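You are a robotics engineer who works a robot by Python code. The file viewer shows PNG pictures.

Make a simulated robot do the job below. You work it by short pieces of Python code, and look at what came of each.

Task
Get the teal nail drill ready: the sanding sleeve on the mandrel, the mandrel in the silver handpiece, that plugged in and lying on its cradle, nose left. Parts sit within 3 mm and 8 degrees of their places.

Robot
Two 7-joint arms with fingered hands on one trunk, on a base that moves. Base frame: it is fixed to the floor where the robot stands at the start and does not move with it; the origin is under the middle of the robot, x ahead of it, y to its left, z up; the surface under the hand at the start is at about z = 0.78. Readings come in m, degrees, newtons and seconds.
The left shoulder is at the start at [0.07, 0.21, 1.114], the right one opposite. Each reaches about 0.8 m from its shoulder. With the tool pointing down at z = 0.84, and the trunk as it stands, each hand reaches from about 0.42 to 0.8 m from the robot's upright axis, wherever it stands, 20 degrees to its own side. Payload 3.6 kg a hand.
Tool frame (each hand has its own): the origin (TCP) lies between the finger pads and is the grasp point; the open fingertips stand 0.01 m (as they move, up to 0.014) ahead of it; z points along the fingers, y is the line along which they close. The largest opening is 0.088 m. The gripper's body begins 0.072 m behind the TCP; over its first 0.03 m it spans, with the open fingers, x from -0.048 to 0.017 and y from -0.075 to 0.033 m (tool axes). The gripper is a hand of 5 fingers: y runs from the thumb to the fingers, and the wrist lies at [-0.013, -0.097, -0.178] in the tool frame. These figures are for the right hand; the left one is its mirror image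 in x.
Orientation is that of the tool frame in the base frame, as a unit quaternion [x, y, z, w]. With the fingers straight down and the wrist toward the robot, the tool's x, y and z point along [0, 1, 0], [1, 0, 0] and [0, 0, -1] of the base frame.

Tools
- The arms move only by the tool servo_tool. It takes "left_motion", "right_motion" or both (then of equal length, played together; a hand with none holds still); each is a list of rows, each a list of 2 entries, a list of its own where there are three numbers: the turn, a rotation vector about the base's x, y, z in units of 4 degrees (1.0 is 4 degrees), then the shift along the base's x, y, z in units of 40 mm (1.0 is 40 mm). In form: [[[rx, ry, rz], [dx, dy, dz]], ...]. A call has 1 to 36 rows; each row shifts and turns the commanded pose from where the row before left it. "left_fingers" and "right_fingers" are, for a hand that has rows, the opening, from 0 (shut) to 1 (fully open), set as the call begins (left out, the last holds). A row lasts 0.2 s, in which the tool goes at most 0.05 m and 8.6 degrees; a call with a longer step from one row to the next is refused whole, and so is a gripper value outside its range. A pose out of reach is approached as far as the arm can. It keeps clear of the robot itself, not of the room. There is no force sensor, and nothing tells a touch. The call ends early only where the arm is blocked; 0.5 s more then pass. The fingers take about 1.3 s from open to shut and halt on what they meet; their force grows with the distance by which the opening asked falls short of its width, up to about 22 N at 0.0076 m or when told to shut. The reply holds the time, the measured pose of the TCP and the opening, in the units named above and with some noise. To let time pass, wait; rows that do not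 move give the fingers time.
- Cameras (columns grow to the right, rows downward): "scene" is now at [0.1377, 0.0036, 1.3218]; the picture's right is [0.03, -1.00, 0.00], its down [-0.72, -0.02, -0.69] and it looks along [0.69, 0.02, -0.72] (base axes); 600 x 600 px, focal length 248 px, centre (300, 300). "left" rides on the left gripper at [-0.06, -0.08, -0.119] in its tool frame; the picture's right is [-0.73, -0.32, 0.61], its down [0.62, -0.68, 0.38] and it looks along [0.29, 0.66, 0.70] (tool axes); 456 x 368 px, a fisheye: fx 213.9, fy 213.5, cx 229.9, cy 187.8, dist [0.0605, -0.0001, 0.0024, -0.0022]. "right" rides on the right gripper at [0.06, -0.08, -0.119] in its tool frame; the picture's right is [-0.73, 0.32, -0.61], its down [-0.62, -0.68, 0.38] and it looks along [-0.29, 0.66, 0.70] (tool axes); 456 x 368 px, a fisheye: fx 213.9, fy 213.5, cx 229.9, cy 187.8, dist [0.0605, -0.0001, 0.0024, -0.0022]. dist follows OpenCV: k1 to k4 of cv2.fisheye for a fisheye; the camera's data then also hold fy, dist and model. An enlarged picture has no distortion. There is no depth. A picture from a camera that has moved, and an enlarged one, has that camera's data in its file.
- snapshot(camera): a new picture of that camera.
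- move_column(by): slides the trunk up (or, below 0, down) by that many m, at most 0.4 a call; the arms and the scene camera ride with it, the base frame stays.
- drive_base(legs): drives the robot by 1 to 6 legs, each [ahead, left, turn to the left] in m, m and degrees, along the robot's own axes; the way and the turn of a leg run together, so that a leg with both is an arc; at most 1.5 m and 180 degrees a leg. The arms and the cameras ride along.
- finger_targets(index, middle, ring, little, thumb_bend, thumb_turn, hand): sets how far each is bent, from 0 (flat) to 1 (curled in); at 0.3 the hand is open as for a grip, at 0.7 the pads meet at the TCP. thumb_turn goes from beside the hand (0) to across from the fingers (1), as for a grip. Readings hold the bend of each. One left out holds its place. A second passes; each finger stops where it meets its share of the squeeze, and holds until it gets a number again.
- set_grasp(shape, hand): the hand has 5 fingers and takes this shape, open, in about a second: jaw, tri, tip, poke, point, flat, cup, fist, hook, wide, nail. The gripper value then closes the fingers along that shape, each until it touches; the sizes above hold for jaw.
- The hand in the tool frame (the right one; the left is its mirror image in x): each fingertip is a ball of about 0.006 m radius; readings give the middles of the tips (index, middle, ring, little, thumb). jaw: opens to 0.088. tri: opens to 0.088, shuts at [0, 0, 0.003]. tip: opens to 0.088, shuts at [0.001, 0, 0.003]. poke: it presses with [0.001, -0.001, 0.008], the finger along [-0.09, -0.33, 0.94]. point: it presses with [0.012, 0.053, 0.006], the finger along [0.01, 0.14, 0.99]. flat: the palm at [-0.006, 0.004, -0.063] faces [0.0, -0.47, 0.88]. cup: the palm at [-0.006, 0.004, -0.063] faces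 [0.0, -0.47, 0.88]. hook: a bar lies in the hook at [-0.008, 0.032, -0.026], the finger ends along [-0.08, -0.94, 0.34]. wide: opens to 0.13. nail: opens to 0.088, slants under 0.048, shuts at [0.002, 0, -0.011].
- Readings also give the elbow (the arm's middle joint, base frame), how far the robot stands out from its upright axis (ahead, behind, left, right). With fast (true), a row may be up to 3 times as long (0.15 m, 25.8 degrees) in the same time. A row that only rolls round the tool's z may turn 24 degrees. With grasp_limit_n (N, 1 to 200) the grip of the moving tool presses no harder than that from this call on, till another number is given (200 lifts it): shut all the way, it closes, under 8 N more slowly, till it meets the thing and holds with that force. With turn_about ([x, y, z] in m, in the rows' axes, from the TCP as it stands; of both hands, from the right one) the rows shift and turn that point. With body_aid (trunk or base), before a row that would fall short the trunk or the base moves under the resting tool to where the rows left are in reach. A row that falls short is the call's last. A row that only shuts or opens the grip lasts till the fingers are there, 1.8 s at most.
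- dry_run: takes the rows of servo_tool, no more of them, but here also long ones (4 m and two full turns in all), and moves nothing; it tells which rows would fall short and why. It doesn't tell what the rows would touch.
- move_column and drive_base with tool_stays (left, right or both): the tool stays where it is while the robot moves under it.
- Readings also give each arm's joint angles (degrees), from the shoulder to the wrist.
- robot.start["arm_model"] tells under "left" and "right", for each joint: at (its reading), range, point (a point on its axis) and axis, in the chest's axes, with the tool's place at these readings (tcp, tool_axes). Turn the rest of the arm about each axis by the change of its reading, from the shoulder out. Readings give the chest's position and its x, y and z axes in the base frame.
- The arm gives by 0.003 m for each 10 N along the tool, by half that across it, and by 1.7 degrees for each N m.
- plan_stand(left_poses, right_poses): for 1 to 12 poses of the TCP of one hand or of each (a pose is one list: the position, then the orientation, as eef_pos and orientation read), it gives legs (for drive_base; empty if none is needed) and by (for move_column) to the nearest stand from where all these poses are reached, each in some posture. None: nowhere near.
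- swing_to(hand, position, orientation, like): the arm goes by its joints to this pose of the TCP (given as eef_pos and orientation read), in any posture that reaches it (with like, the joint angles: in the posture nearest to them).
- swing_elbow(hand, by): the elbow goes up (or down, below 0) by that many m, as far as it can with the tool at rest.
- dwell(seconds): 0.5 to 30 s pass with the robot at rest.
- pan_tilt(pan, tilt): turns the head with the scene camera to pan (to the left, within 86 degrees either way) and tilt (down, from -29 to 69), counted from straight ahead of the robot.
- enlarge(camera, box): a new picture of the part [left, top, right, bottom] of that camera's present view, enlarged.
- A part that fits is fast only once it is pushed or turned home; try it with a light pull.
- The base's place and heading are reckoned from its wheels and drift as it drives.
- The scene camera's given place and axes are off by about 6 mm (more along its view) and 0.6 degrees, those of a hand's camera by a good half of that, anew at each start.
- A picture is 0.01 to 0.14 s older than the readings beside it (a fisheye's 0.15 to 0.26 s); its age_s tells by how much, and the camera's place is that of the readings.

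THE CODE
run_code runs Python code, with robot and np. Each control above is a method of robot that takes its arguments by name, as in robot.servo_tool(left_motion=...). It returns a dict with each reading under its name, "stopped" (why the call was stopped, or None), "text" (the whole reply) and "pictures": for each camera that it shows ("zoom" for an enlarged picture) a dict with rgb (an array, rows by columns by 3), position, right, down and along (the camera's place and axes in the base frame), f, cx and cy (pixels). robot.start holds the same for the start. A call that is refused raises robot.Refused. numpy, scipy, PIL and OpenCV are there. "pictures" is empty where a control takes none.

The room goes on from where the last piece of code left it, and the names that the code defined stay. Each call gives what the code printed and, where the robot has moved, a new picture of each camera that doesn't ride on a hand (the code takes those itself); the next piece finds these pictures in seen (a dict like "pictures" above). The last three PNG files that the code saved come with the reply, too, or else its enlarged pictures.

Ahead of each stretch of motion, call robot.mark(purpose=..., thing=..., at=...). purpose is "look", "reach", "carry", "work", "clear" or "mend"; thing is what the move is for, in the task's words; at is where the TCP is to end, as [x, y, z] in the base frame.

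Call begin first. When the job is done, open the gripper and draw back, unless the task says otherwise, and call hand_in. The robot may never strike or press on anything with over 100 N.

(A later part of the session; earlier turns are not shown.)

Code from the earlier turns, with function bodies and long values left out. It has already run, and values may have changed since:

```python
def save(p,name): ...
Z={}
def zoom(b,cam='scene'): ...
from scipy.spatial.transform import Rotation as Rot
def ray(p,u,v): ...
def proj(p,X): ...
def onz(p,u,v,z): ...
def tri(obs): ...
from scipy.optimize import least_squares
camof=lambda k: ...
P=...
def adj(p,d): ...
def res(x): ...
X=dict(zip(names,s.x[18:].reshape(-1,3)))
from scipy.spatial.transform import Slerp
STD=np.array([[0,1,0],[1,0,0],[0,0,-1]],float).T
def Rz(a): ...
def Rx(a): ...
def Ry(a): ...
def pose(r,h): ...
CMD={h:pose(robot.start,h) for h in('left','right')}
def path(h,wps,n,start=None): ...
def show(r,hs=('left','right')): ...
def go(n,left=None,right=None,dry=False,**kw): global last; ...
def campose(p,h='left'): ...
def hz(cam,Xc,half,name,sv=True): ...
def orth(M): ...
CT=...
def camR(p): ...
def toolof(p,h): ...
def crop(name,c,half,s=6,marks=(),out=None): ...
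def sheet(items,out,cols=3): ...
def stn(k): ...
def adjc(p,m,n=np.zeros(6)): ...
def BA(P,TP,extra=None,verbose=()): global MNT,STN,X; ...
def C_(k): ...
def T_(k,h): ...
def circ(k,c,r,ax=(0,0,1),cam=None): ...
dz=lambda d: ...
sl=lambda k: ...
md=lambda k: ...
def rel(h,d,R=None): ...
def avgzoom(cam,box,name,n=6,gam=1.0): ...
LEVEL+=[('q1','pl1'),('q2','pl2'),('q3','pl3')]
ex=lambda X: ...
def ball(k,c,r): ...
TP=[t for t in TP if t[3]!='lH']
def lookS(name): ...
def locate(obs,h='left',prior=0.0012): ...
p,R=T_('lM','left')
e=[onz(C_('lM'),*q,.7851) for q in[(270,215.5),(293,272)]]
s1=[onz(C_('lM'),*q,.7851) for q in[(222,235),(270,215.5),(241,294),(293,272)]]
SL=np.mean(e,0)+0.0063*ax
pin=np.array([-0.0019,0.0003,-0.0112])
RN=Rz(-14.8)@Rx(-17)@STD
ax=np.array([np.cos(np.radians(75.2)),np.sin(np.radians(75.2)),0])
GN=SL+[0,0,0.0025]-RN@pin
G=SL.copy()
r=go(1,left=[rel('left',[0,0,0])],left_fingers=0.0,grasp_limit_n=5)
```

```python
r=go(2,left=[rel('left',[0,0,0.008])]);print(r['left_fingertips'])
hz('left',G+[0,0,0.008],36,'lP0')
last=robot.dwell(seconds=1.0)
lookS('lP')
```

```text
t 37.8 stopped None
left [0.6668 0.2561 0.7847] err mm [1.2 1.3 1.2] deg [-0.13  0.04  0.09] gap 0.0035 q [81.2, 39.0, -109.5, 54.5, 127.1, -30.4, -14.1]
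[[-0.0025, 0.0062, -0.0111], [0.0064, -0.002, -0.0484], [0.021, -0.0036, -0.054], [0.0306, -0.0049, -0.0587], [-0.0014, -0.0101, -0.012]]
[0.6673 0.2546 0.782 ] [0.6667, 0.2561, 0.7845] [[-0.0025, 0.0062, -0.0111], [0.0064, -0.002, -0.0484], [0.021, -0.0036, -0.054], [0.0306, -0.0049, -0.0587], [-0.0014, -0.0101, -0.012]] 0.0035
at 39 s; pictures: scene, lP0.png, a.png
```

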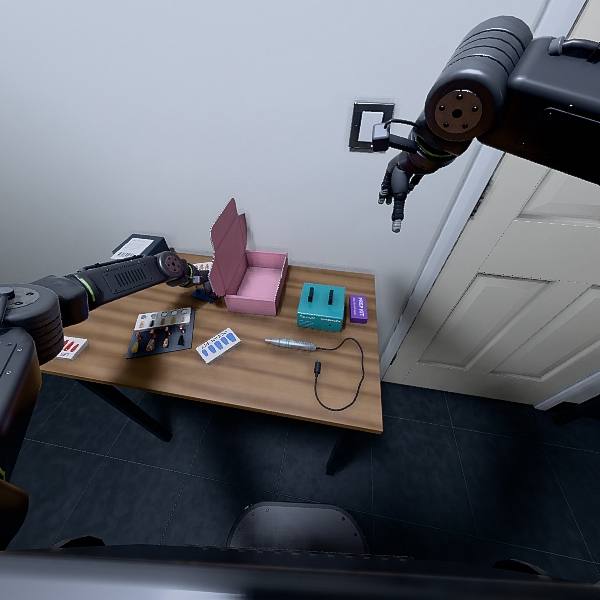

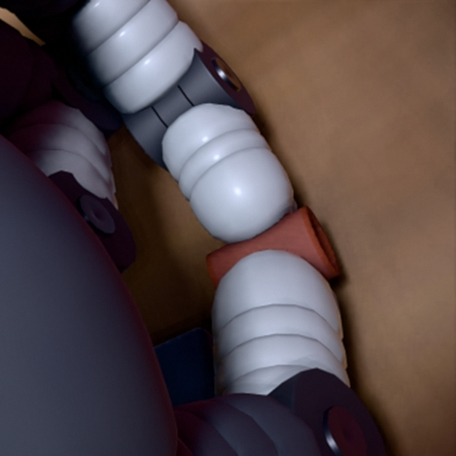

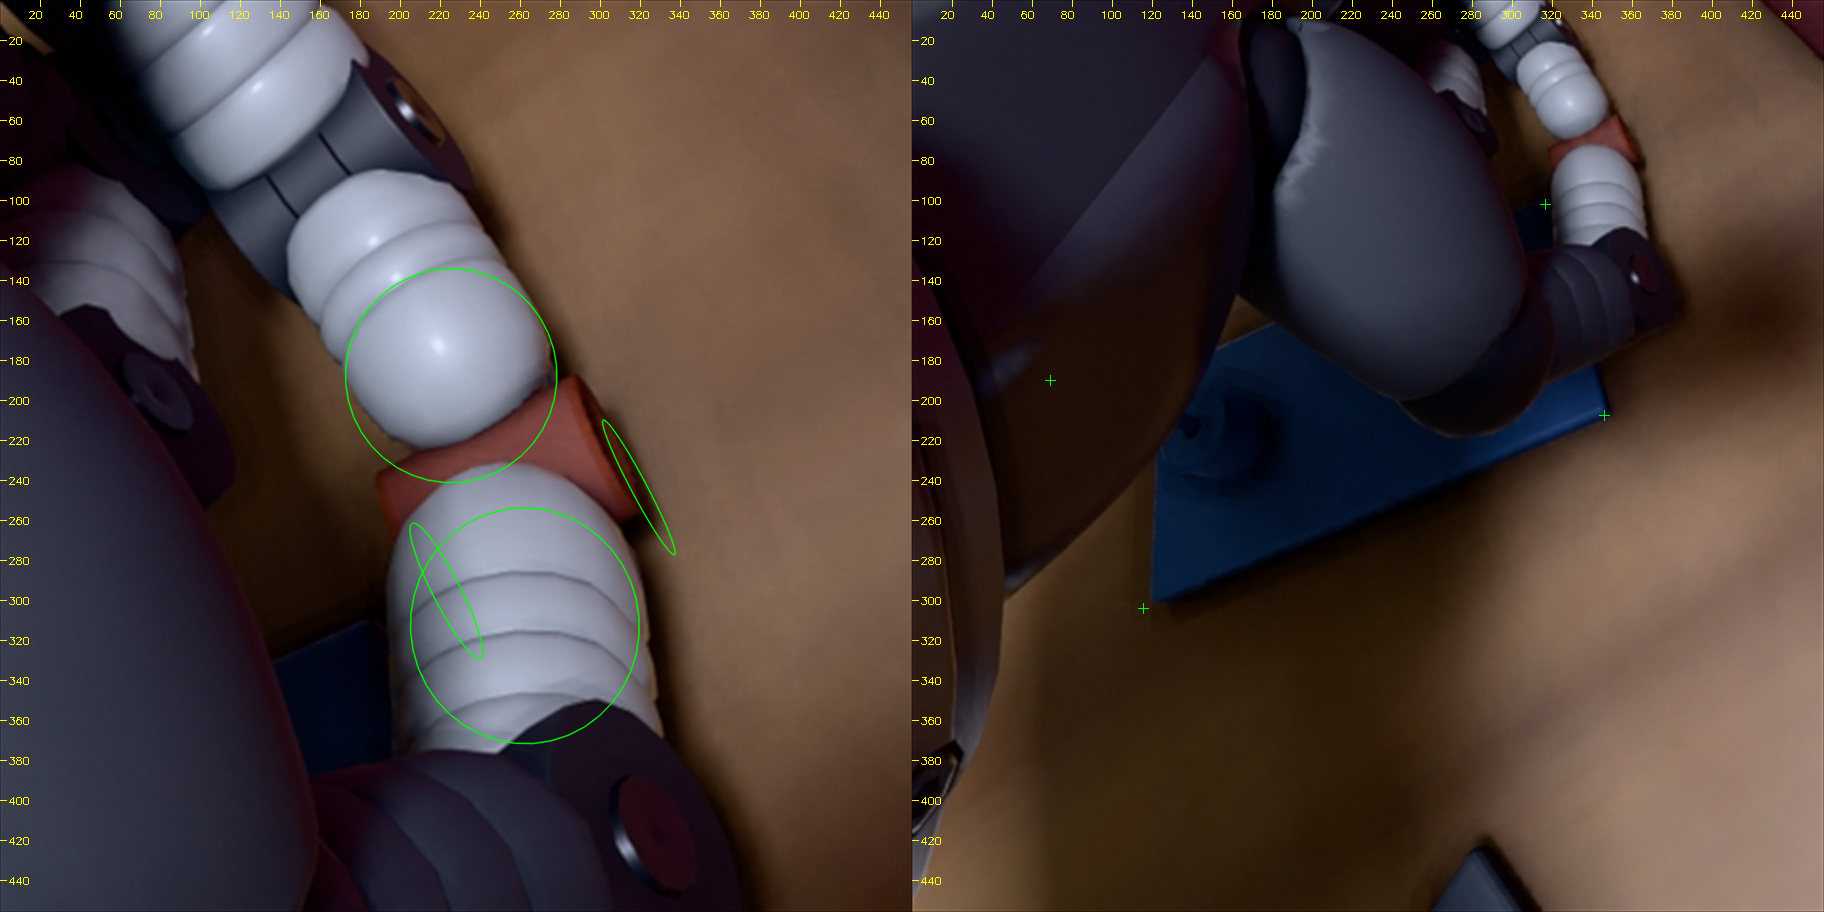

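```python
def T2(*obs):return tri([(C_(k),u,v) for k,u,v in obs])
print('white corner',T2(('h',328,205),('l6',109,106)),T2(('h',320,275),('l6',157,152)))
print('stand',T2(('h',283,294),('l6',150,180)),T2(('h',215,305),('l6',118,216)))
print('ocean',T2(('h',350,388),('l6',265,209)),T2(('h',503,294),('l6',287,71)))
for q in[(86,238),(66,311)]:print('white left',onz(C_('h'),*q,.795))
for q in[(78,326),(147,315)]:print('stands',onz(C_('h'),*q,.805))
print('tray',onz(C_('h'),25,440,.783),'leopard',onz(C_('h'),307,68,.781),onz(C_('h'),400,58,.781),'dark box',onz(C_('h'),165,45,.781),onz(C_('h'),10,28,.781))
cS=np.array([-0.003,-0.0005,-0.0095])
def RPL(phi,b):return Rz(phi)@Ry(-b)@Rz(-90)@STD
print(RPL(0,70))
M_=X['mtop2']
for phi in(10,0,-10,-20,-30):
    R=RPL(phi,70);p=M_+[0,0,0.002]-R@cS
    print(phi,'cam',p+R@CT['left'][0],'wrist',p+R@[0.013,-0.097,-0.178])
    go(24,left=[(CMD['left'][0]+[0,0.01,0.06],RN),(p+[0,0,0.04],R),(p,R)],dry=True)
```

```text
white corner (array([0.6036, 0.3257, 0.7972]), [0.0, 0.0]) (array([0.5453, 0.3092, 0.8019]), [0.0003, 0.0003])
stand (array([0.5297, 0.3241, 0.8037]), [0.0002, 0.0002]) (array([0.5213, 0.3594, 0.8029]), [0.0007, 0.0007])
ocean (array([0.4725, 0.2683, 0.7989]), [0.0002, 0.0002]) (array([0.5412, 0.2028, 0.7955]), [0.0002, 0.0002])
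white left [0.5724 0.4627 0.795 ]
white left [0.5185 0.4478 0.795 ]
stands [0.5016 0.4278 0.805 ]
stands [0.5107 0.3933 0.805 ]
tray [0.4429 0.4375 0.783 ] leopard [0.7471 0.3951 0.781 ] [0.7611 0.3323 0.781 ] dark box [0.767  0.5066 0.781 ] [0.7804 0.6283 0.781 ]
[[ 0.342   0.      0.9397]
 [ 0.     -1.      0.    ]
 [ 0.9397  0.     -0.342 ]]
10 cam [0.5413 0.3859 0.8087] wrist [0.5083 0.3973 0.8975]
every row is in reach
left fingertips at the last pose, as now bent (base frame): [[0.676, 0.322, 0.826], [0.644, 0.325, 0.848], [0.642, 0.327, 0.863], [0.642, 0.328, 0.874], [0.672, 0.338, 0.827]]
0 cam [0.5532 0.4083 0.8087] wrist [0.5227 0.4253 0.8975]
every row is in reach
left fingertips at the last pose, as now bent (base frame): [[0.674, 0.322, 0.825], [0.643, 0.33, 0.847], [0.642, 0.332, 0.863], [0.642, 0.333, 0.873], [0.674, 0.338, 0.827]]
-10 cam [0.5689 0.4284 0.8087] wrist [0.5418 0.4504 0.8975]
every row is in reach
left fingertips at the last pose, as now bent (base frame): [[0.673, 0.323, 0.825], [0.644, 0.336, 0.848], [0.643, 0.338, 0.863], [0.643, 0.339, 0.874], [0.676, 0.339, 0.827]]
-20 cam [0.5878 0.4454 0.8087] wrist [0.565  0.4718 0.8975]
every row is in reach
left fingertips at the last pose, as now bent (base frame): [[0.672, 0.323, 0.826], [0.646, 0.342, 0.848], [0.646, 0.344, 0.863], [0.646, 0.345, 0.874], [0.677, 0.338, 0.827]]
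-30 cam [0.6093 0.4589 0.8087] wrist [0.5915 0.4888 0.8975]
left hand would fall short: row 21, 23, 24 (row 21: joint 6, 7 at its end (1 is at the shoulder); short by 0.002 m and 5.0 degrees; the last pose is in reach with the trunk moved by -0.15 m; with body_aid the robot looks for a place from which the rows are in reach)
left fingertips at the last pose, as now bent (base frame): [[0.671, 0.324, 0.826], [0.648, 0.346, 0.848], [0.649, 0.348, 0.863], [0.649, 0.349, 0.874], [0.679, 0.338, 0.827]]
at 39 s; pictures: scene
```

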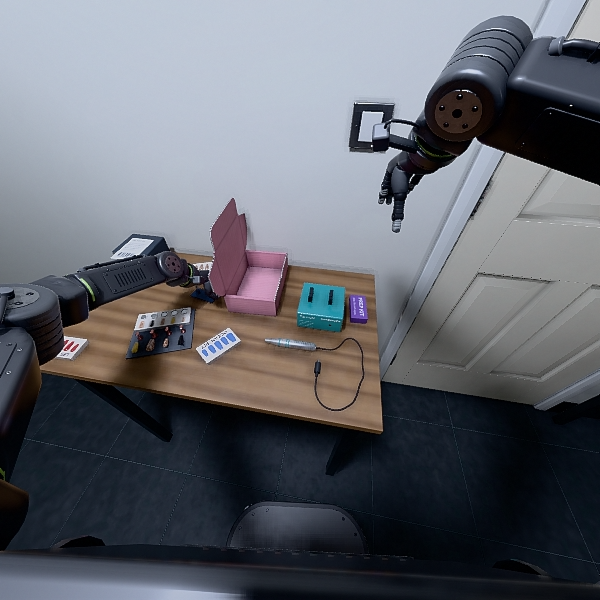

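```python
robot.mark(purpose='carry',thing='sanding sleeve',at=[0.684,0.325,0.826])
p0=CMD['left'][0]
r=go(18,left=[(p0+[0,0.004,0.025],RN),(p0+[0,0.015,0.052],RN),(np.array([0.668,0.305,0.845]),Rz(-60)@Rx(-8)@STD),(np.array([0.670,0.318,0.845]),RPL(-8,8))])
last=robot.dwell(seconds=0.5)
p,R=toolof(robot.snapshot(camera='left')['pictures']['left'],'left');c=p+R@cS
print(last['left_fingertips'],last['left_finger_gap'])
hz('left',c,25,'lQ');hz('left',c+[0,0,-0.04],75,'lQw');hz('scene',c+[0,0,-0.03],20,'sQ')
```

```text
t 41.5 stopped None
left [0.6682 0.2988 0.8451] err mm [ -1.8 -19.2   0.1] deg [-6.36 18.15 49.9 ] gap 0.0033 q [80.5, 21.3, -96.7, 5.7, 138.8, -74.0, -69.1]
[[-0.0025, 0.0062, -0.0111], [0.0064, -0.002, -0.0484], [0.021, -0.0036, -0.054], [0.0306, -0.0049, -0.0587], [-0.0014, -0.0101, -0.012]] 0.0033
at 42 s; pictures: scene, lQ.png, lQw.png, sQ.png
```

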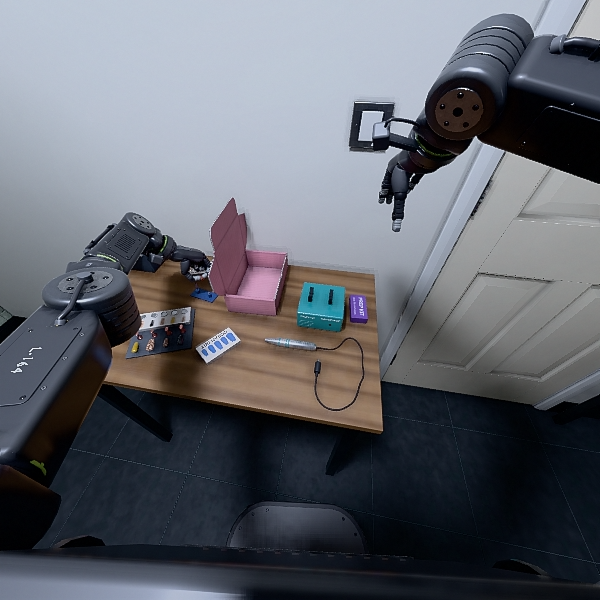

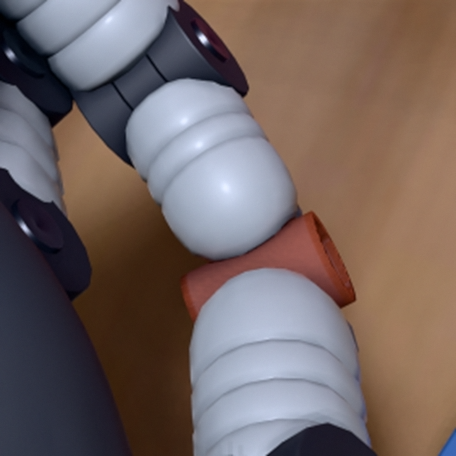

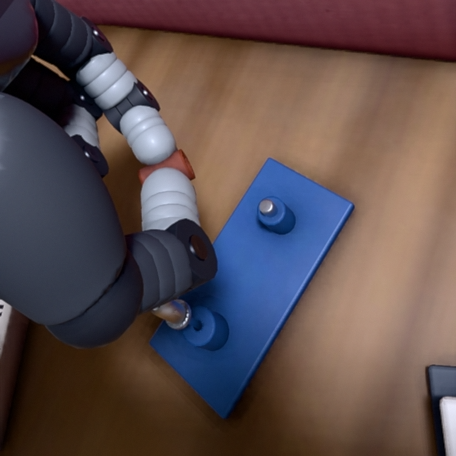

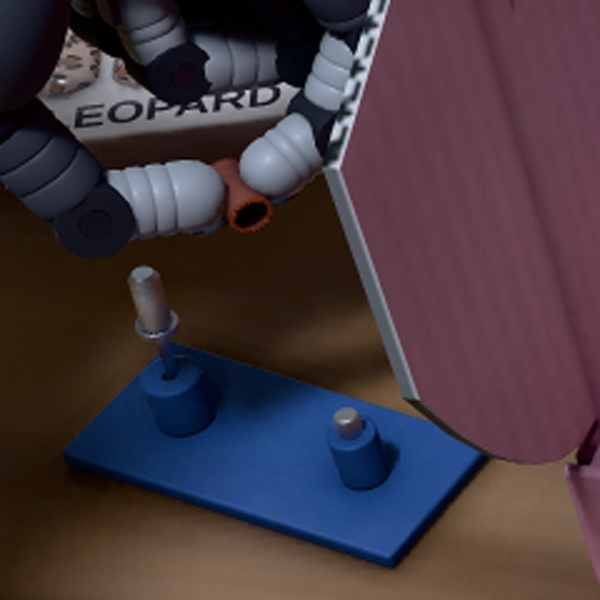

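```python
print(last['text'][:50]);CMD['left']=pose(last,'left');print(CMD['left'])
fp=robot.snapshot(camera='scene')['pictures']['scene']
def az(cam,Xc,half,name,n=4,gam=0.75):
    p=robot.snapshot(camera=cam)['pictures'][cam]
    u,v=proj(adjc(p,MNT[cam]),Xc);H,W=p['rgb'].shape[:2]
    u=int(round(min(max(u,half),W-half)));v=int(round(min(max(v,half),H-half)))
    z=avgzoom(cam,[u-half,v-half,u+half,v+half],name,n,gam);z['full']=p;return z
az('left',[0.662,0.284,0.79],36,'lQ2');az('left',[0.672,0.335,0.80],38,'lQ3');az('left',c,25,'lQ');az('scene',c+[0,0,-0.03],20,'sQ')
sheet([('lQ',(270,265),100,4),('lQ2',(228,228),200,2),('lQ3',(228,228),200,2),('sQ',(235,205),50,8),('sQ',(165,350),100,4),('sQ',(390,490),100,4)],'a.png',3)
```

```text
time: 42.0
left_eef_pos: [0.6683, 0.2988, 0.8454]

(array([0.6683, 0.2988, 0.8454]), array([[ 0.724 ,  0.678 , -0.1268],
       [ 0.6646, -0.7349, -0.1349],
       [-0.1847,  0.0134, -0.9827]]))
at 42 s; pictures: none, as the robot has not moved
```

View /workdir/runs/start0/a.png

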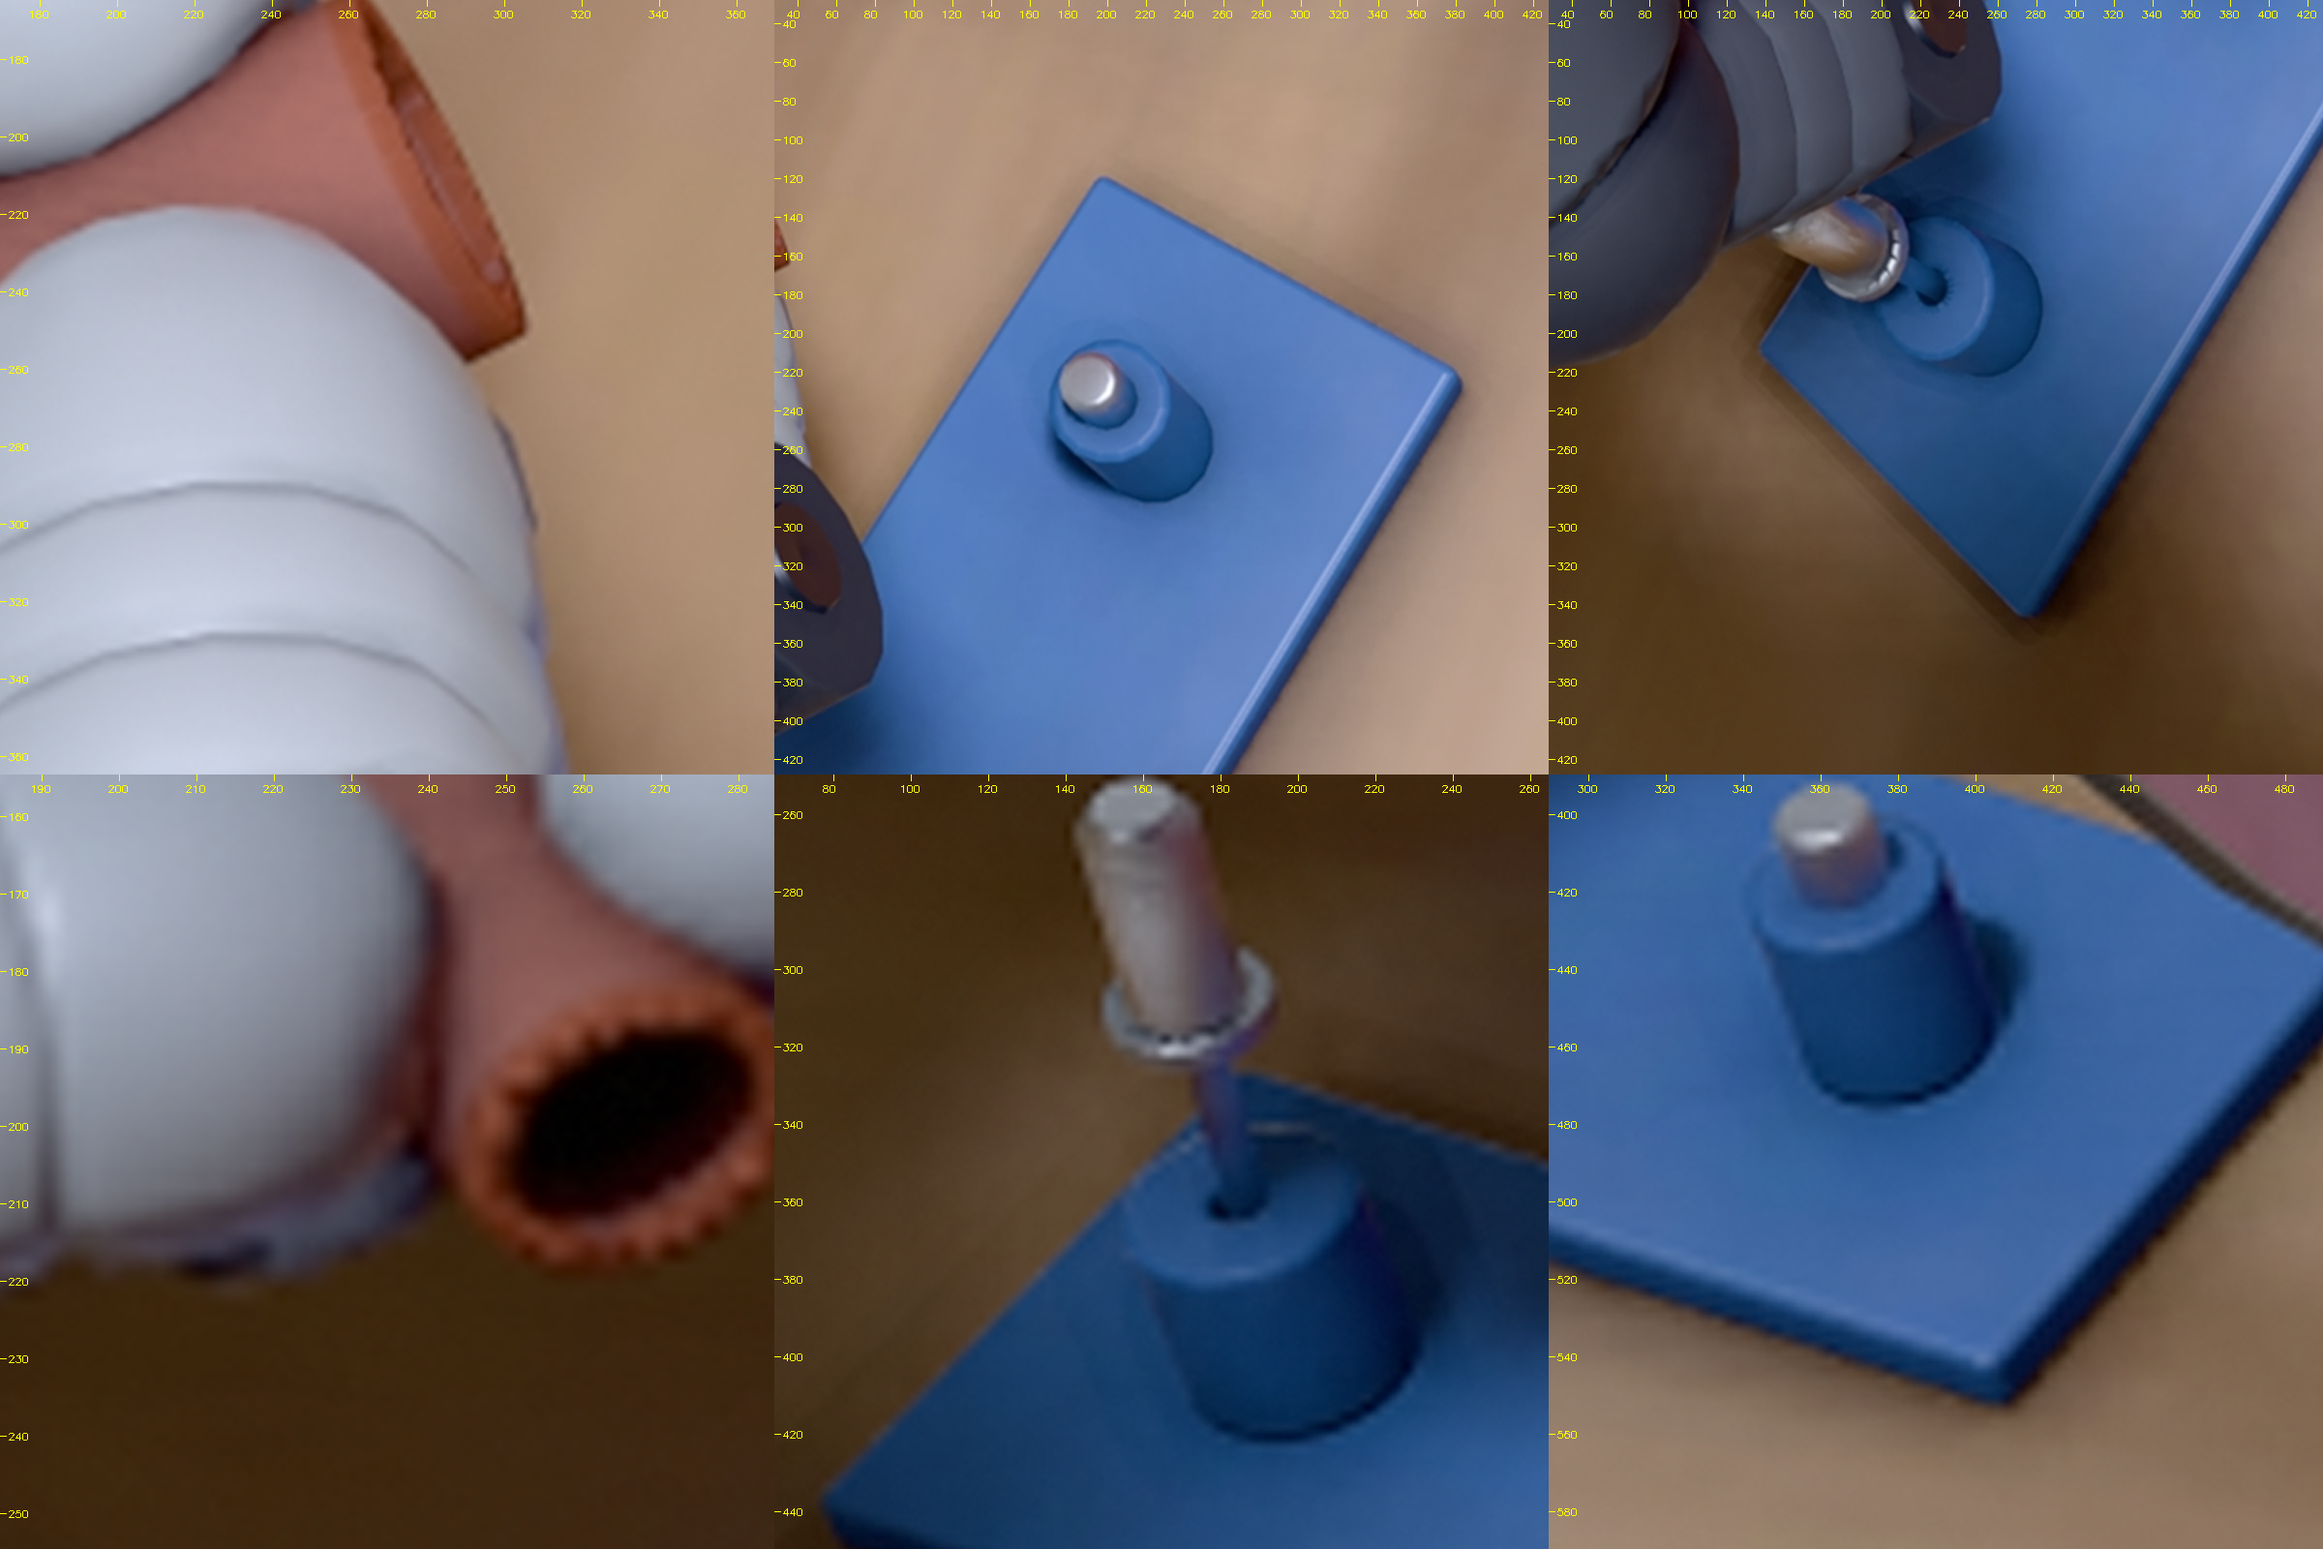

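```python
from scipy.ndimage import map_coordinates,gaussian_filter
from scipy.optimize import minimize
def gradimg(k,sig=0.8):
    key='G%.1f'%sig
    if key not in Z[k]:
        im=Z[k]['rgb'].astype(float)
        Z[k][key]=[(gaussian_filter(im[...,c],sig,order=(0,1)),gaussian_filter(im[...,c],sig,order=(1,0))) for c in range(3)]
    return Z[k][key]
def score(k,pts,nrm,sig=0.8):
    g=0
    for gx,gy in gradimg(k,sig):
        g=g+(map_coordinates(gx,[pts[:,1],pts[:,0]],order=1)*nrm[:,0]+map_coordinates(gy,[pts[:,1],pts[:,0]],order=1)*nrm[:,1])**2
    return np.mean(g**0.25)
def normals(c):
    t=np.gradient(c,axis=0);t/=np.linalg.norm(t,axis=1)[:,None]+1e-9;return np.c_[t[:,1],-t[:,0]]
def snapc(k,c3,r,guess,axv=(0,0,1),w=3,keep=None):
    """centre of a circle in picture k, by edge fit near guess"""
    C=C_(k);c0=proj(C,c3);cur=circ(k,c3,r,axv)-c0;n=normals(cur)
    m=np.ones(len(cur),bool) if keep is None else keep(cur)
    best=max(((score(k,cur[m]*s+guess+np.array([a,b]),n[m]),a,b,s) for a in np.arange(-w,w+.1,1) for b in np.arange(-w,w+.1,1) for s in(.94,1,1.06)))
    o=minimize(lambda x:-score(k,cur[m]*(1+x[2]/20)+guess+x[:2],n[m]),[best[1],best[2],(best[3]-1)*20],method='Nelder-Mead',options=dict(initial_simplex=np.array([best[1],best[2],(best[3]-1)*20])+np.r_[np.zeros((1,3)),.5*np.eye(3)]))
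    c=guess+o.x[:2];s=1+o.x[2]/20
    return c,r*s,cur*s+c
pg=onz(C_('sQ'),362,402,.8005);mh=onz(C_('sQ'),186,360,.798);mt=X['mtop2'];mf=onz(C_('sQ'),172,308,.8102)
jobs=[('pegtop','lQ2',pg,.0023,(190,226)),('pegtop','sQ',pg,.0023,(361,401)),('pegrim','lQ2',pg,.005,(202,235)),('pegrim','sQ',pg,.005,(366.5,417.5)),
('hold','lQ3',mh,.006,(227,177)),('hold','sQ',mh,.006,(186,361)),('mfl2','lQ3',mf,.0042,(190,155.5)),('mfl2','sQ',mf,.0042,(172,307)),('mtop2','sQ',mt,.002,(157,258.5))]
ims=[];NEW={}
for n,k,c3,r_,g in jobs:
    cc,rr,cur=snapc(k,c3,r_,np.array(g,float),w=2);print(n,k,cc,round(rr*1000,2));NEW.setdefault(n,[]).append((k,cc[0],cc[1],0.6));ims.append(crop(k,cc,50,5,[cur,cc]))
sheet(ims,'b.png',3)
```

```text
pegtop lQ2 [188.8522 224.9742] 2.19
pegtop sQ [359.994  400.0488] 2.32
pegrim lQ2 [201.096  236.1853] 4.61
pegrim sQ [364.5413 419.1936] 4.77
hold lQ3 [227.6622 177.1912] 5.58
hold sQ [184.5584 359.6749] 6.17
mfl2 lQ3 [189.7345 155.3086] 4.27
mfl2 sQ [171.0772 307.858 ] 4.25
mtop2 sQ [156.5732 257.1387] 2.02
at 42 s; pictures: b.png
```

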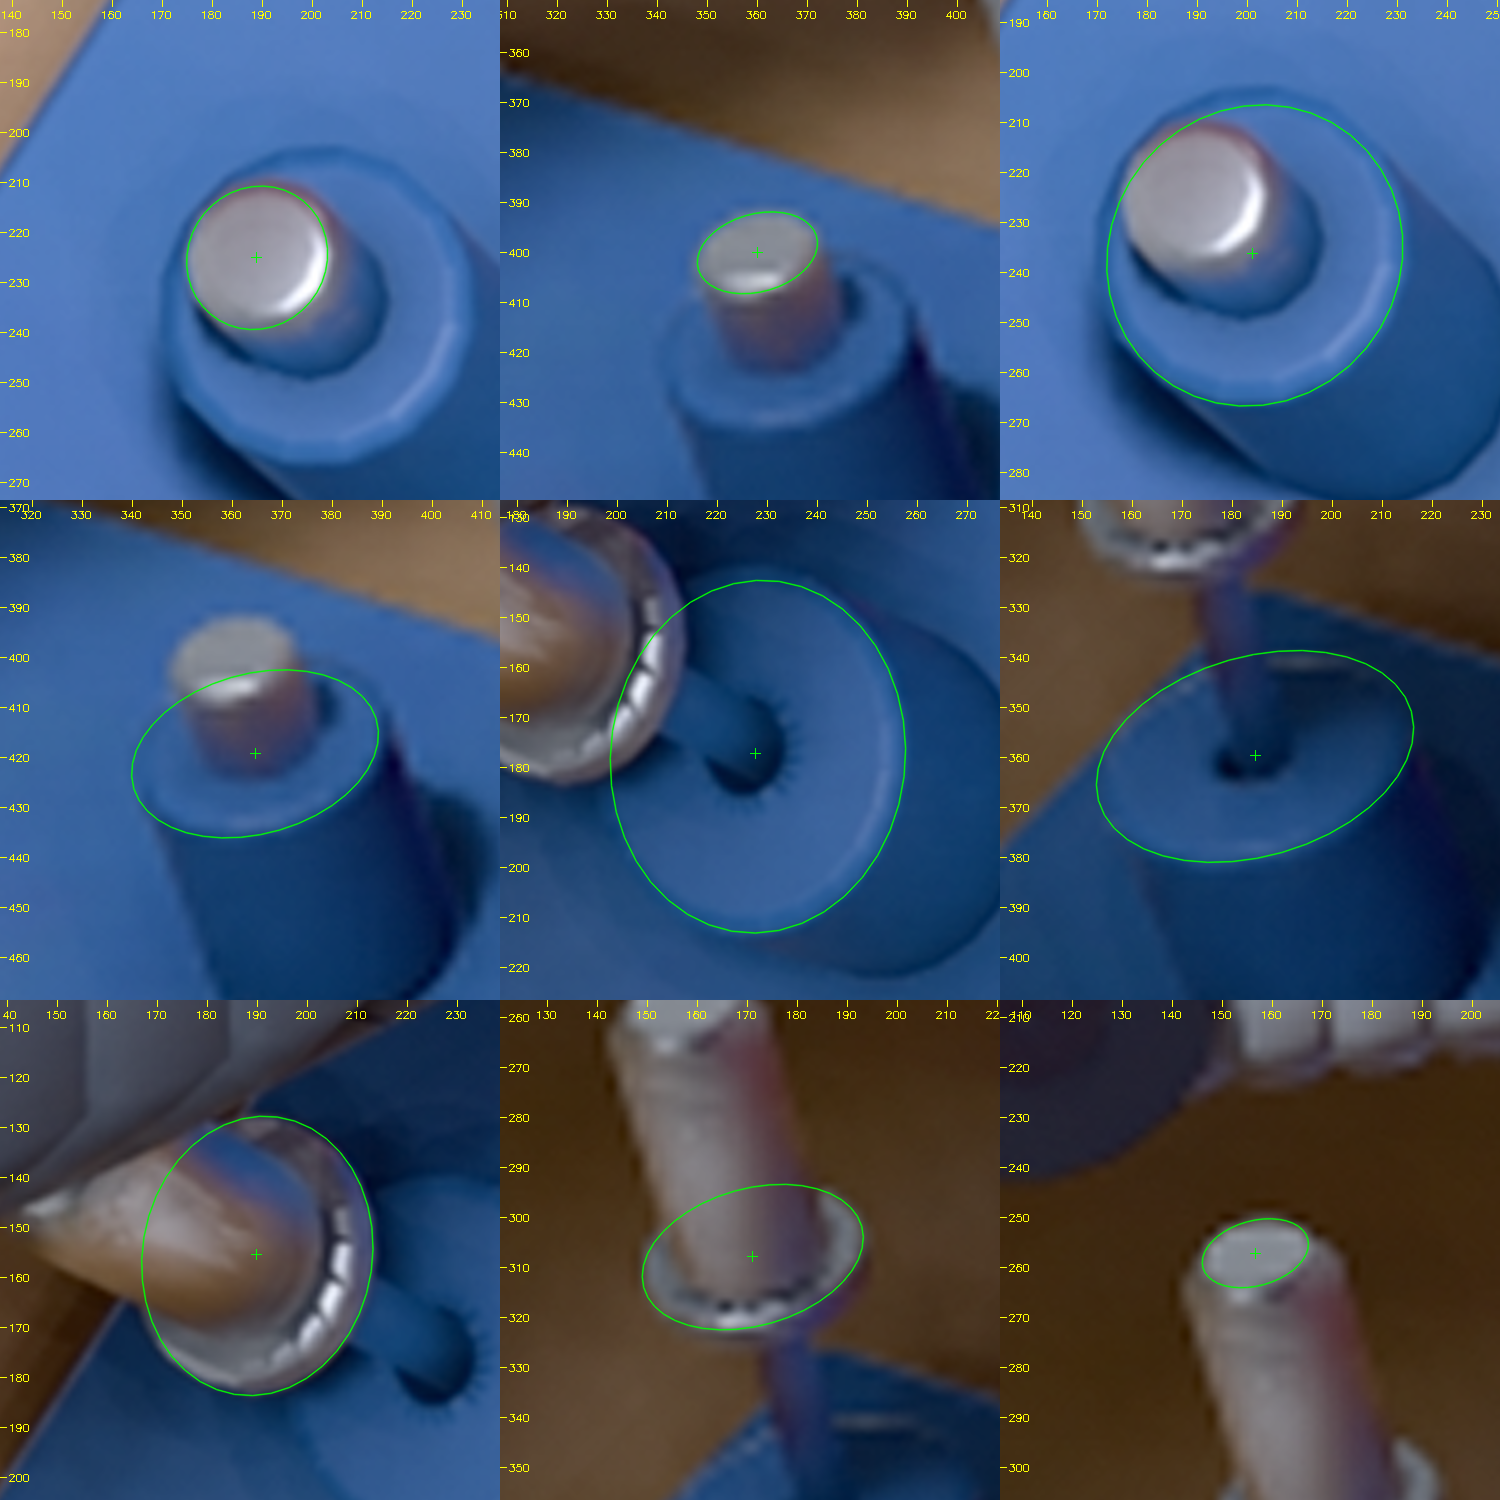

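```python
P['pegtop']=NEW['pegtop'];P['mfl2']=NEW['mfl2'];P['mtop2']+=NEW['mtop2']
P['hold']=[('lQ3',226,176.3,.8),('sQ',184.8,359.3,.8)];P['pegb']=[('lQ2',200.5,234.3,.8),('sQ',365,417,.8)]
P['q3']=[o for o in P['q3'] if o[0]!='sF2']+[('lQ2',198,120)];P['q2']+=[('lQ2',379,222),('sQ',403,541)];P['q1']+=[('lQ3',273,343),('sQ',79,437)];P['q4']=[('lQ3',138,208),('sQ',188,327),('lF',109,408)]
LEVEL+=[('q4','q3'),('q1','q2'),('q2','q3')]
ex2=lambda X:ex(X)+list((X['pegtop']-X['pegb'])[:2]/0.0001)+[(X['mtop2'][2]-X['mtop'][2])/0.0002]
BA(P,TP,extra=ex2,verbose=['q1','q2','q3','q4','pegtop','pegb','hold','mfl2','mtop2'])
def unit(v):v=np.array(v,float);return v/np.linalg.norm(v)
def sil(C,c0,c1,r,t0=0,t1=1,n=12):
    """two silhouette lines of a cylinder"""
    a=unit(c1-c0);v=C['position']-c0;v-=a*(v@a);D=np.linalg.norm(v);v/=D;w=np.cross(a,v);s=r/D
    return [np.array([proj(C,c0+(c1-c0)*t+r*(s*v+sg*np.sqrt(1-s*s)*w)) for t in np.linspace(t0,t1,n)]) for sg in(1,-1)]
se=T2(('lQ',283,206),('sQ',266.3,200));print(se)
p,R=T_('lQ','left');print(R.T@(se[0]-p))
def slm(k,e,a,L=.0127):
    C=C_(k);return [circ(k,e,.00425,a),circ(k,e,.0031,a),circ(k,e-a*L,.00425,a)]+sil(C,e,e-a*L,.00425)
a0=R@unit([-0.956,0,0.292])
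sheet([('lQ',(220,215),100,5,slm('lQ',se[0],a0)),('sQ',(255,185),50,10,slm('sQ',se[0],a0))],'b.png',2)
```

```text
cost 39.26859426586347 411
scene [ 0.6 -5.1 -0.5] [-0.17  0.27 -0.56]
left [-2.7 -3.1  1. ] [ 0.39 -0.3   0.16]
right [ 1.8 -0.3  0.1] [ 0.04  0.16 -0.12]
left [0.3468 0.201  1.2012] [ 0.3 -0.   0. ] [ 0.   -0.03  0.  ]
left [0.5062 0.348  1.0104] [ 0.1  0.1 -0.1] [ 0.01 -0.01  0.  ]
left [0.5539 0.3315 0.9254] [ 0.4  1.3 -0.1] [ 0.03 -0.    0.02]
left [0.5563 0.327  0.9562] [ 0.1 -0.2  0.2] [-0.02 -0.01 -0.  ]
left [0.5615 0.3246 0.9245] [-0.9  0.2 -0.5] [ 0.02  0.03 -0.01]
left [0.5767 0.3117 0.9853] [ 0.1 -0.6  0.4] [-0.02 -0.01 -0.  ]
left [0.5837 0.2746 0.9395] [-0.   0.1 -0.1] [-0.  0.  0.]
left [0.5851 0.3338 0.971 ] [-0.5 -0.3  0. ] [ 0.    0.01 -0.03]
right [ 0.476  -0.0806  1.2413] [ 0.1 -0.1  0.1] [-0.01 -0.01  0.  ]
scene [0.1377 0.0036 1.3218] [ 0.1 -0.  -0. ] [ 0.02  0.01 -0.02]
scene [0.1389 0.0033 1.3237] [0. 0. 0.] [-0.01 -0.    0.  ]
scene [0.1389 0.0034 1.3237] [ 0.   0.1 -0. ] [ 0.    0.   -0.01]
scene [0.1389 0.0035 1.3237] [0.1 0.1 0. ] [ 0.02 -0.01 -0.01]
scene [0.139  0.0034 1.3234] [-0.1 -0.1  0.1] [-0.01  0.    0.01]
scene [0.1392 0.0032 1.3226] [-0.1 -0.2 -0. ] [-0.04  0.    0.04]
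q1 [0.6634 0.3525 0.7833] [[-0.4, 0.7], [0.3, 0.1], [1.2, 0.8], [1.5, -2.1], [0.1, 1.1], [0.1, -0.2]]
q2 [0.6378 0.2785 0.7832] [[-1.6, -0.4], [-0.1, -1.2], [-0.3, -0.0], [-2.4, 0.1], [-1.7, 1.7], [0.1, -0.8], [0.4, 0.4]]
q3 [0.6706 0.267  0.7832] [[0.2, 0.7], [1.5, 0.6], [-0.7, -0.3]]
q4 [0.6963 0.3409 0.7832] [[-0.4, -1.3], [-0.7, 0.6], [0.1, 0.6]]
pegtop [0.66   0.2894 0.8003] [[0.8, 0.1], [0.0, -0.5]]
pegb [0.66   0.2893 0.7956] [[-0.3, 0.6], [1.0, -0.4]]
hold [0.674  0.3305 0.796 ] [[-0.1, -0.1], [-0.1, 0.2]]
mfl2 [0.6746 0.3295 0.8098] [[-0.2, -0.2], [-0.2, 0.3]]
mtop2 [0.676  0.3291 0.8224] [[-0.1, -0.1], [0.1, -0.2], [-0.1, 0.1]]
lB6 [-4.5 -1.5] lB6 [4.1 2.1] sB2 [ 0.6 -4.7] sB2 [0.  2.6] sB2 [-17.9   1.8] lG [-6.1 -0.5] 
(array([0.6623, 0.295 , 0.8512]), [0.0001, 0.0001])
[-0.0073 -0.0004 -0.0059]
at 42 s; pictures: b.png
```

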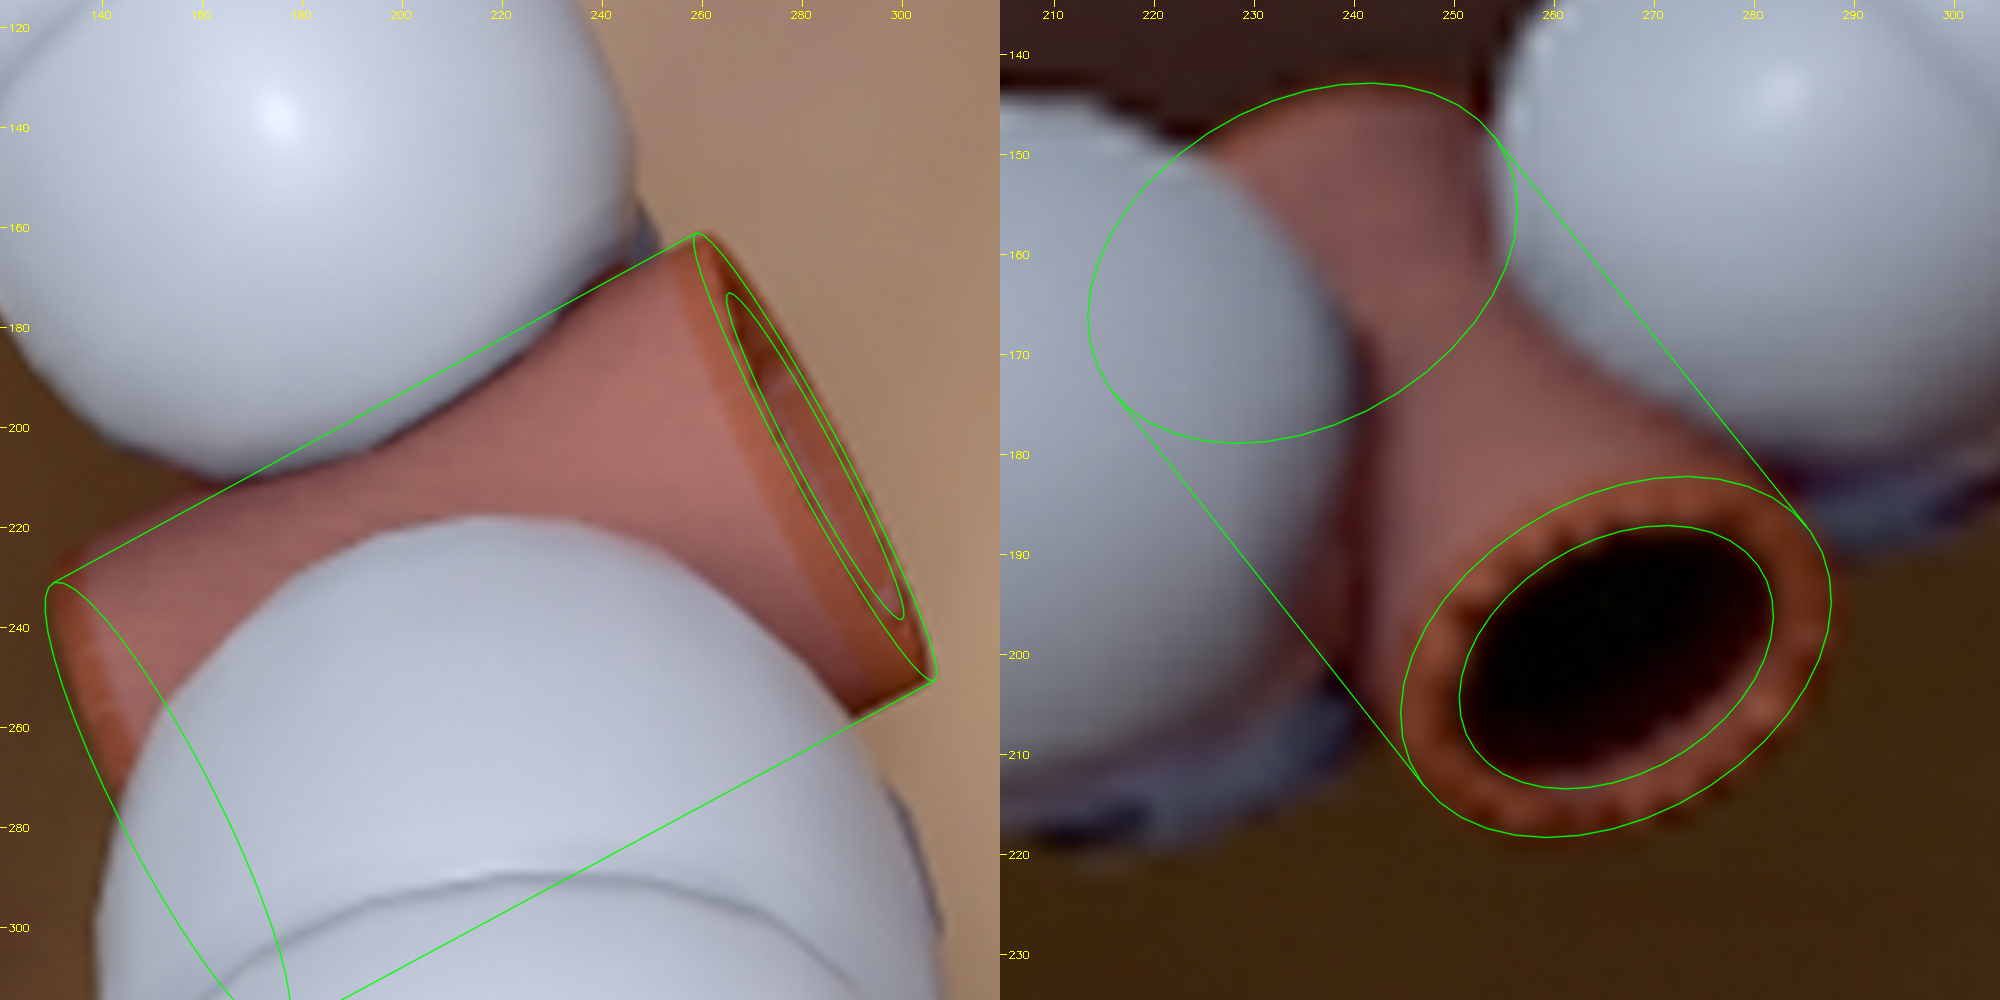

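```python
SE=np.array([-0.0073,-0.0004,-0.0059]);SA=unit([-np.cos(np.radians(18)),-0.01,np.sin(np.radians(18))])
MA=unit(X['mtop2']-X['hold']);print(MA)
def align(R,a_tool,target):
    v=R@a_tool;w=np.cross(v,target);return Rot.from_rotvec(w/np.linalg.norm(w)*np.arcsin(np.linalg.norm(w))).as_matrix()@R
RM=align(RPL(-20,67),SA,-MA);print(np.degrees(Rot.from_matrix(RM@RPL(-20,67).T).as_rotvec()))
tcp=lambda h,R=None:X['mtop2']+h*MA-(RM if R is None else R)@SE
print('cam',tcp(0)+RM@CT['left'][0],tcp(-0.0127)+RM@CT['left'][0])
mid=Slerp([0,1],Rot.from_matrix([CMD['left'][1],RM]))(0.5).as_matrix()
W=[(np.array([0.660,0.315,0.852]),mid),(tcp(0.012),RM)]
go(20,left=W+[(tcp(-0.013),RM)],dry=True)
```

```text
[ 0.0757 -0.0523  0.9958]
[ 0.7462 -0.1547 -0.0649]
cam [0.5861 0.4467 0.8194] [0.5852 0.4473 0.8067]
every row is in reach
left fingertips at the last pose, as now bent (base frame): [[0.668, 0.324, 0.815], [0.642, 0.342, 0.839], [0.643, 0.343, 0.854], [0.643, 0.344, 0.865], [0.673, 0.339, 0.817]]
at 42 s; pictures: scene
```

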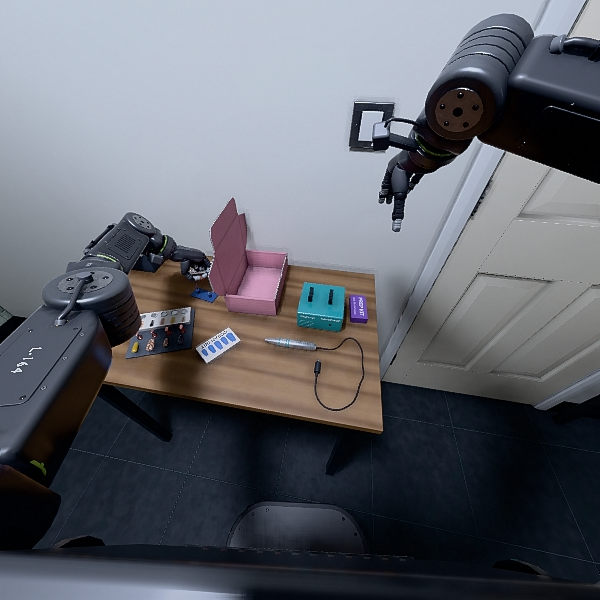

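```python
RM=align(RPL(-23,67),SA,-MA)
mid=Slerp([0,1],Rot.from_matrix([CMD['left'][1],RM]))(0.5).as_matrix()
W=[(np.array([0.660,0.315,0.854]),mid),(tcp(0.012),RM)]
d=go(20,left=W+[(tcp(-0.013),RM)],dry=True)
assert 'every row' in d['text']
robot.mark(purpose='carry',thing='sanding sleeve',at=tcp(0).tolist())
r=go(17,left=W)
last=robot.dwell(seconds=0.5);print(last['left_finger_gap'])
az('left',X['mtop2']+[0,0,0.006],30,'lR');az('left',X['mtop2']+[-0.005,-0.015,-0.018],62,'lRw');az('scene',[0.62,0.39,0.82],45,'sR',gam=0.6)
def holderm(k):
    return [circ(k,X['mtop2'],.002,MA),circ(k,X['mfl2'],.0042,MA),circ(k,X['hold'],.006),circ(k,X['pegtop'],.0022),circ(k,X['pegb'],.005)]+[proj(C_(k),X[q]) for q in('q1','q2','q3','q4')]
def heldm(k,kt=None):
    p,R=T_(kt or k,'left');return slm(k,p+R@SE,R@SA)
sheet([('lR',(228,228),228,2,holderm('lR')+heldm('lR')),('lRw',(228,228),228,2,holderm('lRw'))],'a.png',2);save(Z['sR'],'b.png')
```

```text
left hand would fall short: row 19, 20 (row 19: joint 7 at its end (1 is at the shoulder); short by 0.004 m and 1.0 degrees; the last pose is in reach with the trunk moved by -0.05 m; with body_aid the robot looks for a place from which the rows are in reach)
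left fingertips at the last pose, as now bent (base frame): [[0.668, 0.324, 0.815], [0.643, 0.343, 0.839], [0.643, 0.345, 0.854], [0.644, 0.346, 0.865], [0.673, 0.339, 0.816]]
Traceback (most recent call last):
  File "code46", line 6, in <module>
    assert 'every row' in d['text']
           ^^^^^^^^^^^^^^^^^^^^^^^^
AssertionError
at 42 s; pictures: scene
```

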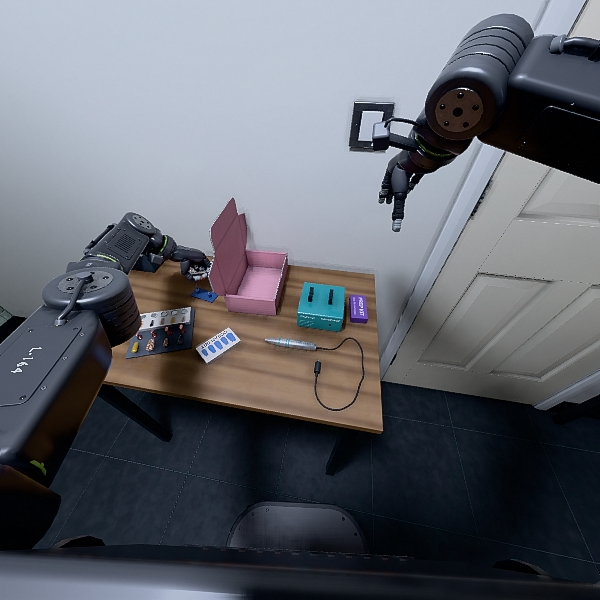

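```python
robot.mark(purpose='carry',thing='sanding sleeve',at=tcp(0).tolist())
last=r=robot.move_column(by=-0.10,tool_stays='left');print(r['text'])
CMD['left']=pose(last,'left');CMD['right']=(CMD['right'][0]+[0,0,-0.10+0.001],CMD['right'][1])
for phi in(-30,-26):
    RM=align(RPL(phi,67),SA,-MA)
    mid=Slerp([0,1],Rot.from_matrix([CMD['left'][1],RM]))(0.5).as_matrix()
    W=[(np.array([0.660,0.315,0.854]),mid),(tcp(0.012),RM)]
    d=go(20,left=W+[(tcp(-0.013),RM)],dry=True);print(tcp(-0.0127)+RM@CT['left'][0])
```

```text
time: 43.1
left_eef_pos: [0.6682, 0.2994, 0.8448]
left_orientation: [0.928, 0.362, -0.083, 0.039]
left_finger_gap: 0.0032
left_shape: nail
left_bend: [0.75, 1.0, 1.0, 1.0, 0.5, 1.0]
left_fingertips: [[-0.0025, 0.0062, -0.0111], [0.0064, -0.002, -0.0484], [0.021, -0.0036, -0.054], [0.0306, -0.0049, -0.0587], [-0.0014, -0.0101, -0.012]]
left_joint angles: [82.0, 19.5, -96.2, 1.6, 138.0, -76.8, -69.5]
left_elbow: [0.3656, 0.2863, 1.0537]
left hand out of reach, approached as far as the arm can: row 1
right_eef_pos: [0.5532, -0.1412, 1.1035]
right_orientation: [0.707, 0.707, -0.002, 0.0]
right_finger_gap: 0.0876
right_shape: jaw
right_bend: [0.3, 0.3, 0.3, 0.3, 0.3, 0.97]
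right_fingertips: [[0.0046, 0.0485, 0.0021], [-0.009, 0.0505, 0.003], [-0.0223, 0.0496, 0.0003], [-0.0361, 0.0487, -0.0158], [0.0, -0.0501, 0.0008]]
right_joint angles: [120.3, 40.7, -95.9, 100.0, 83.0, -80.8, 60.1]
right_elbow: [0.2877, -0.3883, 1.2215]
trunk travel left (down, up): [-0.631, 0.309]
robot x, y, heading: [-0.0014, 0.0008, -0.3]
stands out: [0.729, 0.267, 0.463, 0.455]
chest position: [0.0038, 0.0011, 1.0974]
chest axes: [[1.0, 0.0, -0.0034], [0.0, 1.0, -0.0001], [0.0034, 0.0001, 1.0]]
head pan, tilt: [1.9, 46.1]
left hand would fall short: row 6, 7, 8, 9, 10, 15, 17, 19, 20 (row 6: joint 4 at its end (1 is at the shoulder); short by 0.002 m and 3.0 degrees; the last pose is in reach with the trunk moved by -0.1 m; with body_aid the robot looks for a place from which the rows are in reach)
left fingertips at the last pose, as now bent (base frame): [[0.668, 0.325, 0.815], [0.646, 0.347, 0.839], [0.647, 0.349, 0.854], [0.648, 0.349, 0.865], [0.675, 0.339, 0.817]]
[0.6067 0.461  0.8058]
left hand would fall short: row 3, 6, 7, 8, 9, 10, 11, 19, 20 (row 3: joint 4 at its end (1 is at the shoulder); short by 0.003 m and 2.0 degrees; the last pose is in reach with the trunk moved by -0.05 m; with body_aid the robot looks for a place from which the rows are in reach)
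left fingertips at the last pose, as now bent (base frame): [[0.668, 0.325, 0.815], [0.645, 0.345, 0.839], [0.645, 0.347, 0.854], [0.646, 0.347, 0.865], [0.675, 0.339, 0.817]]
[0.5978 0.456  0.8062]
at 43 s; pictures: scene
```

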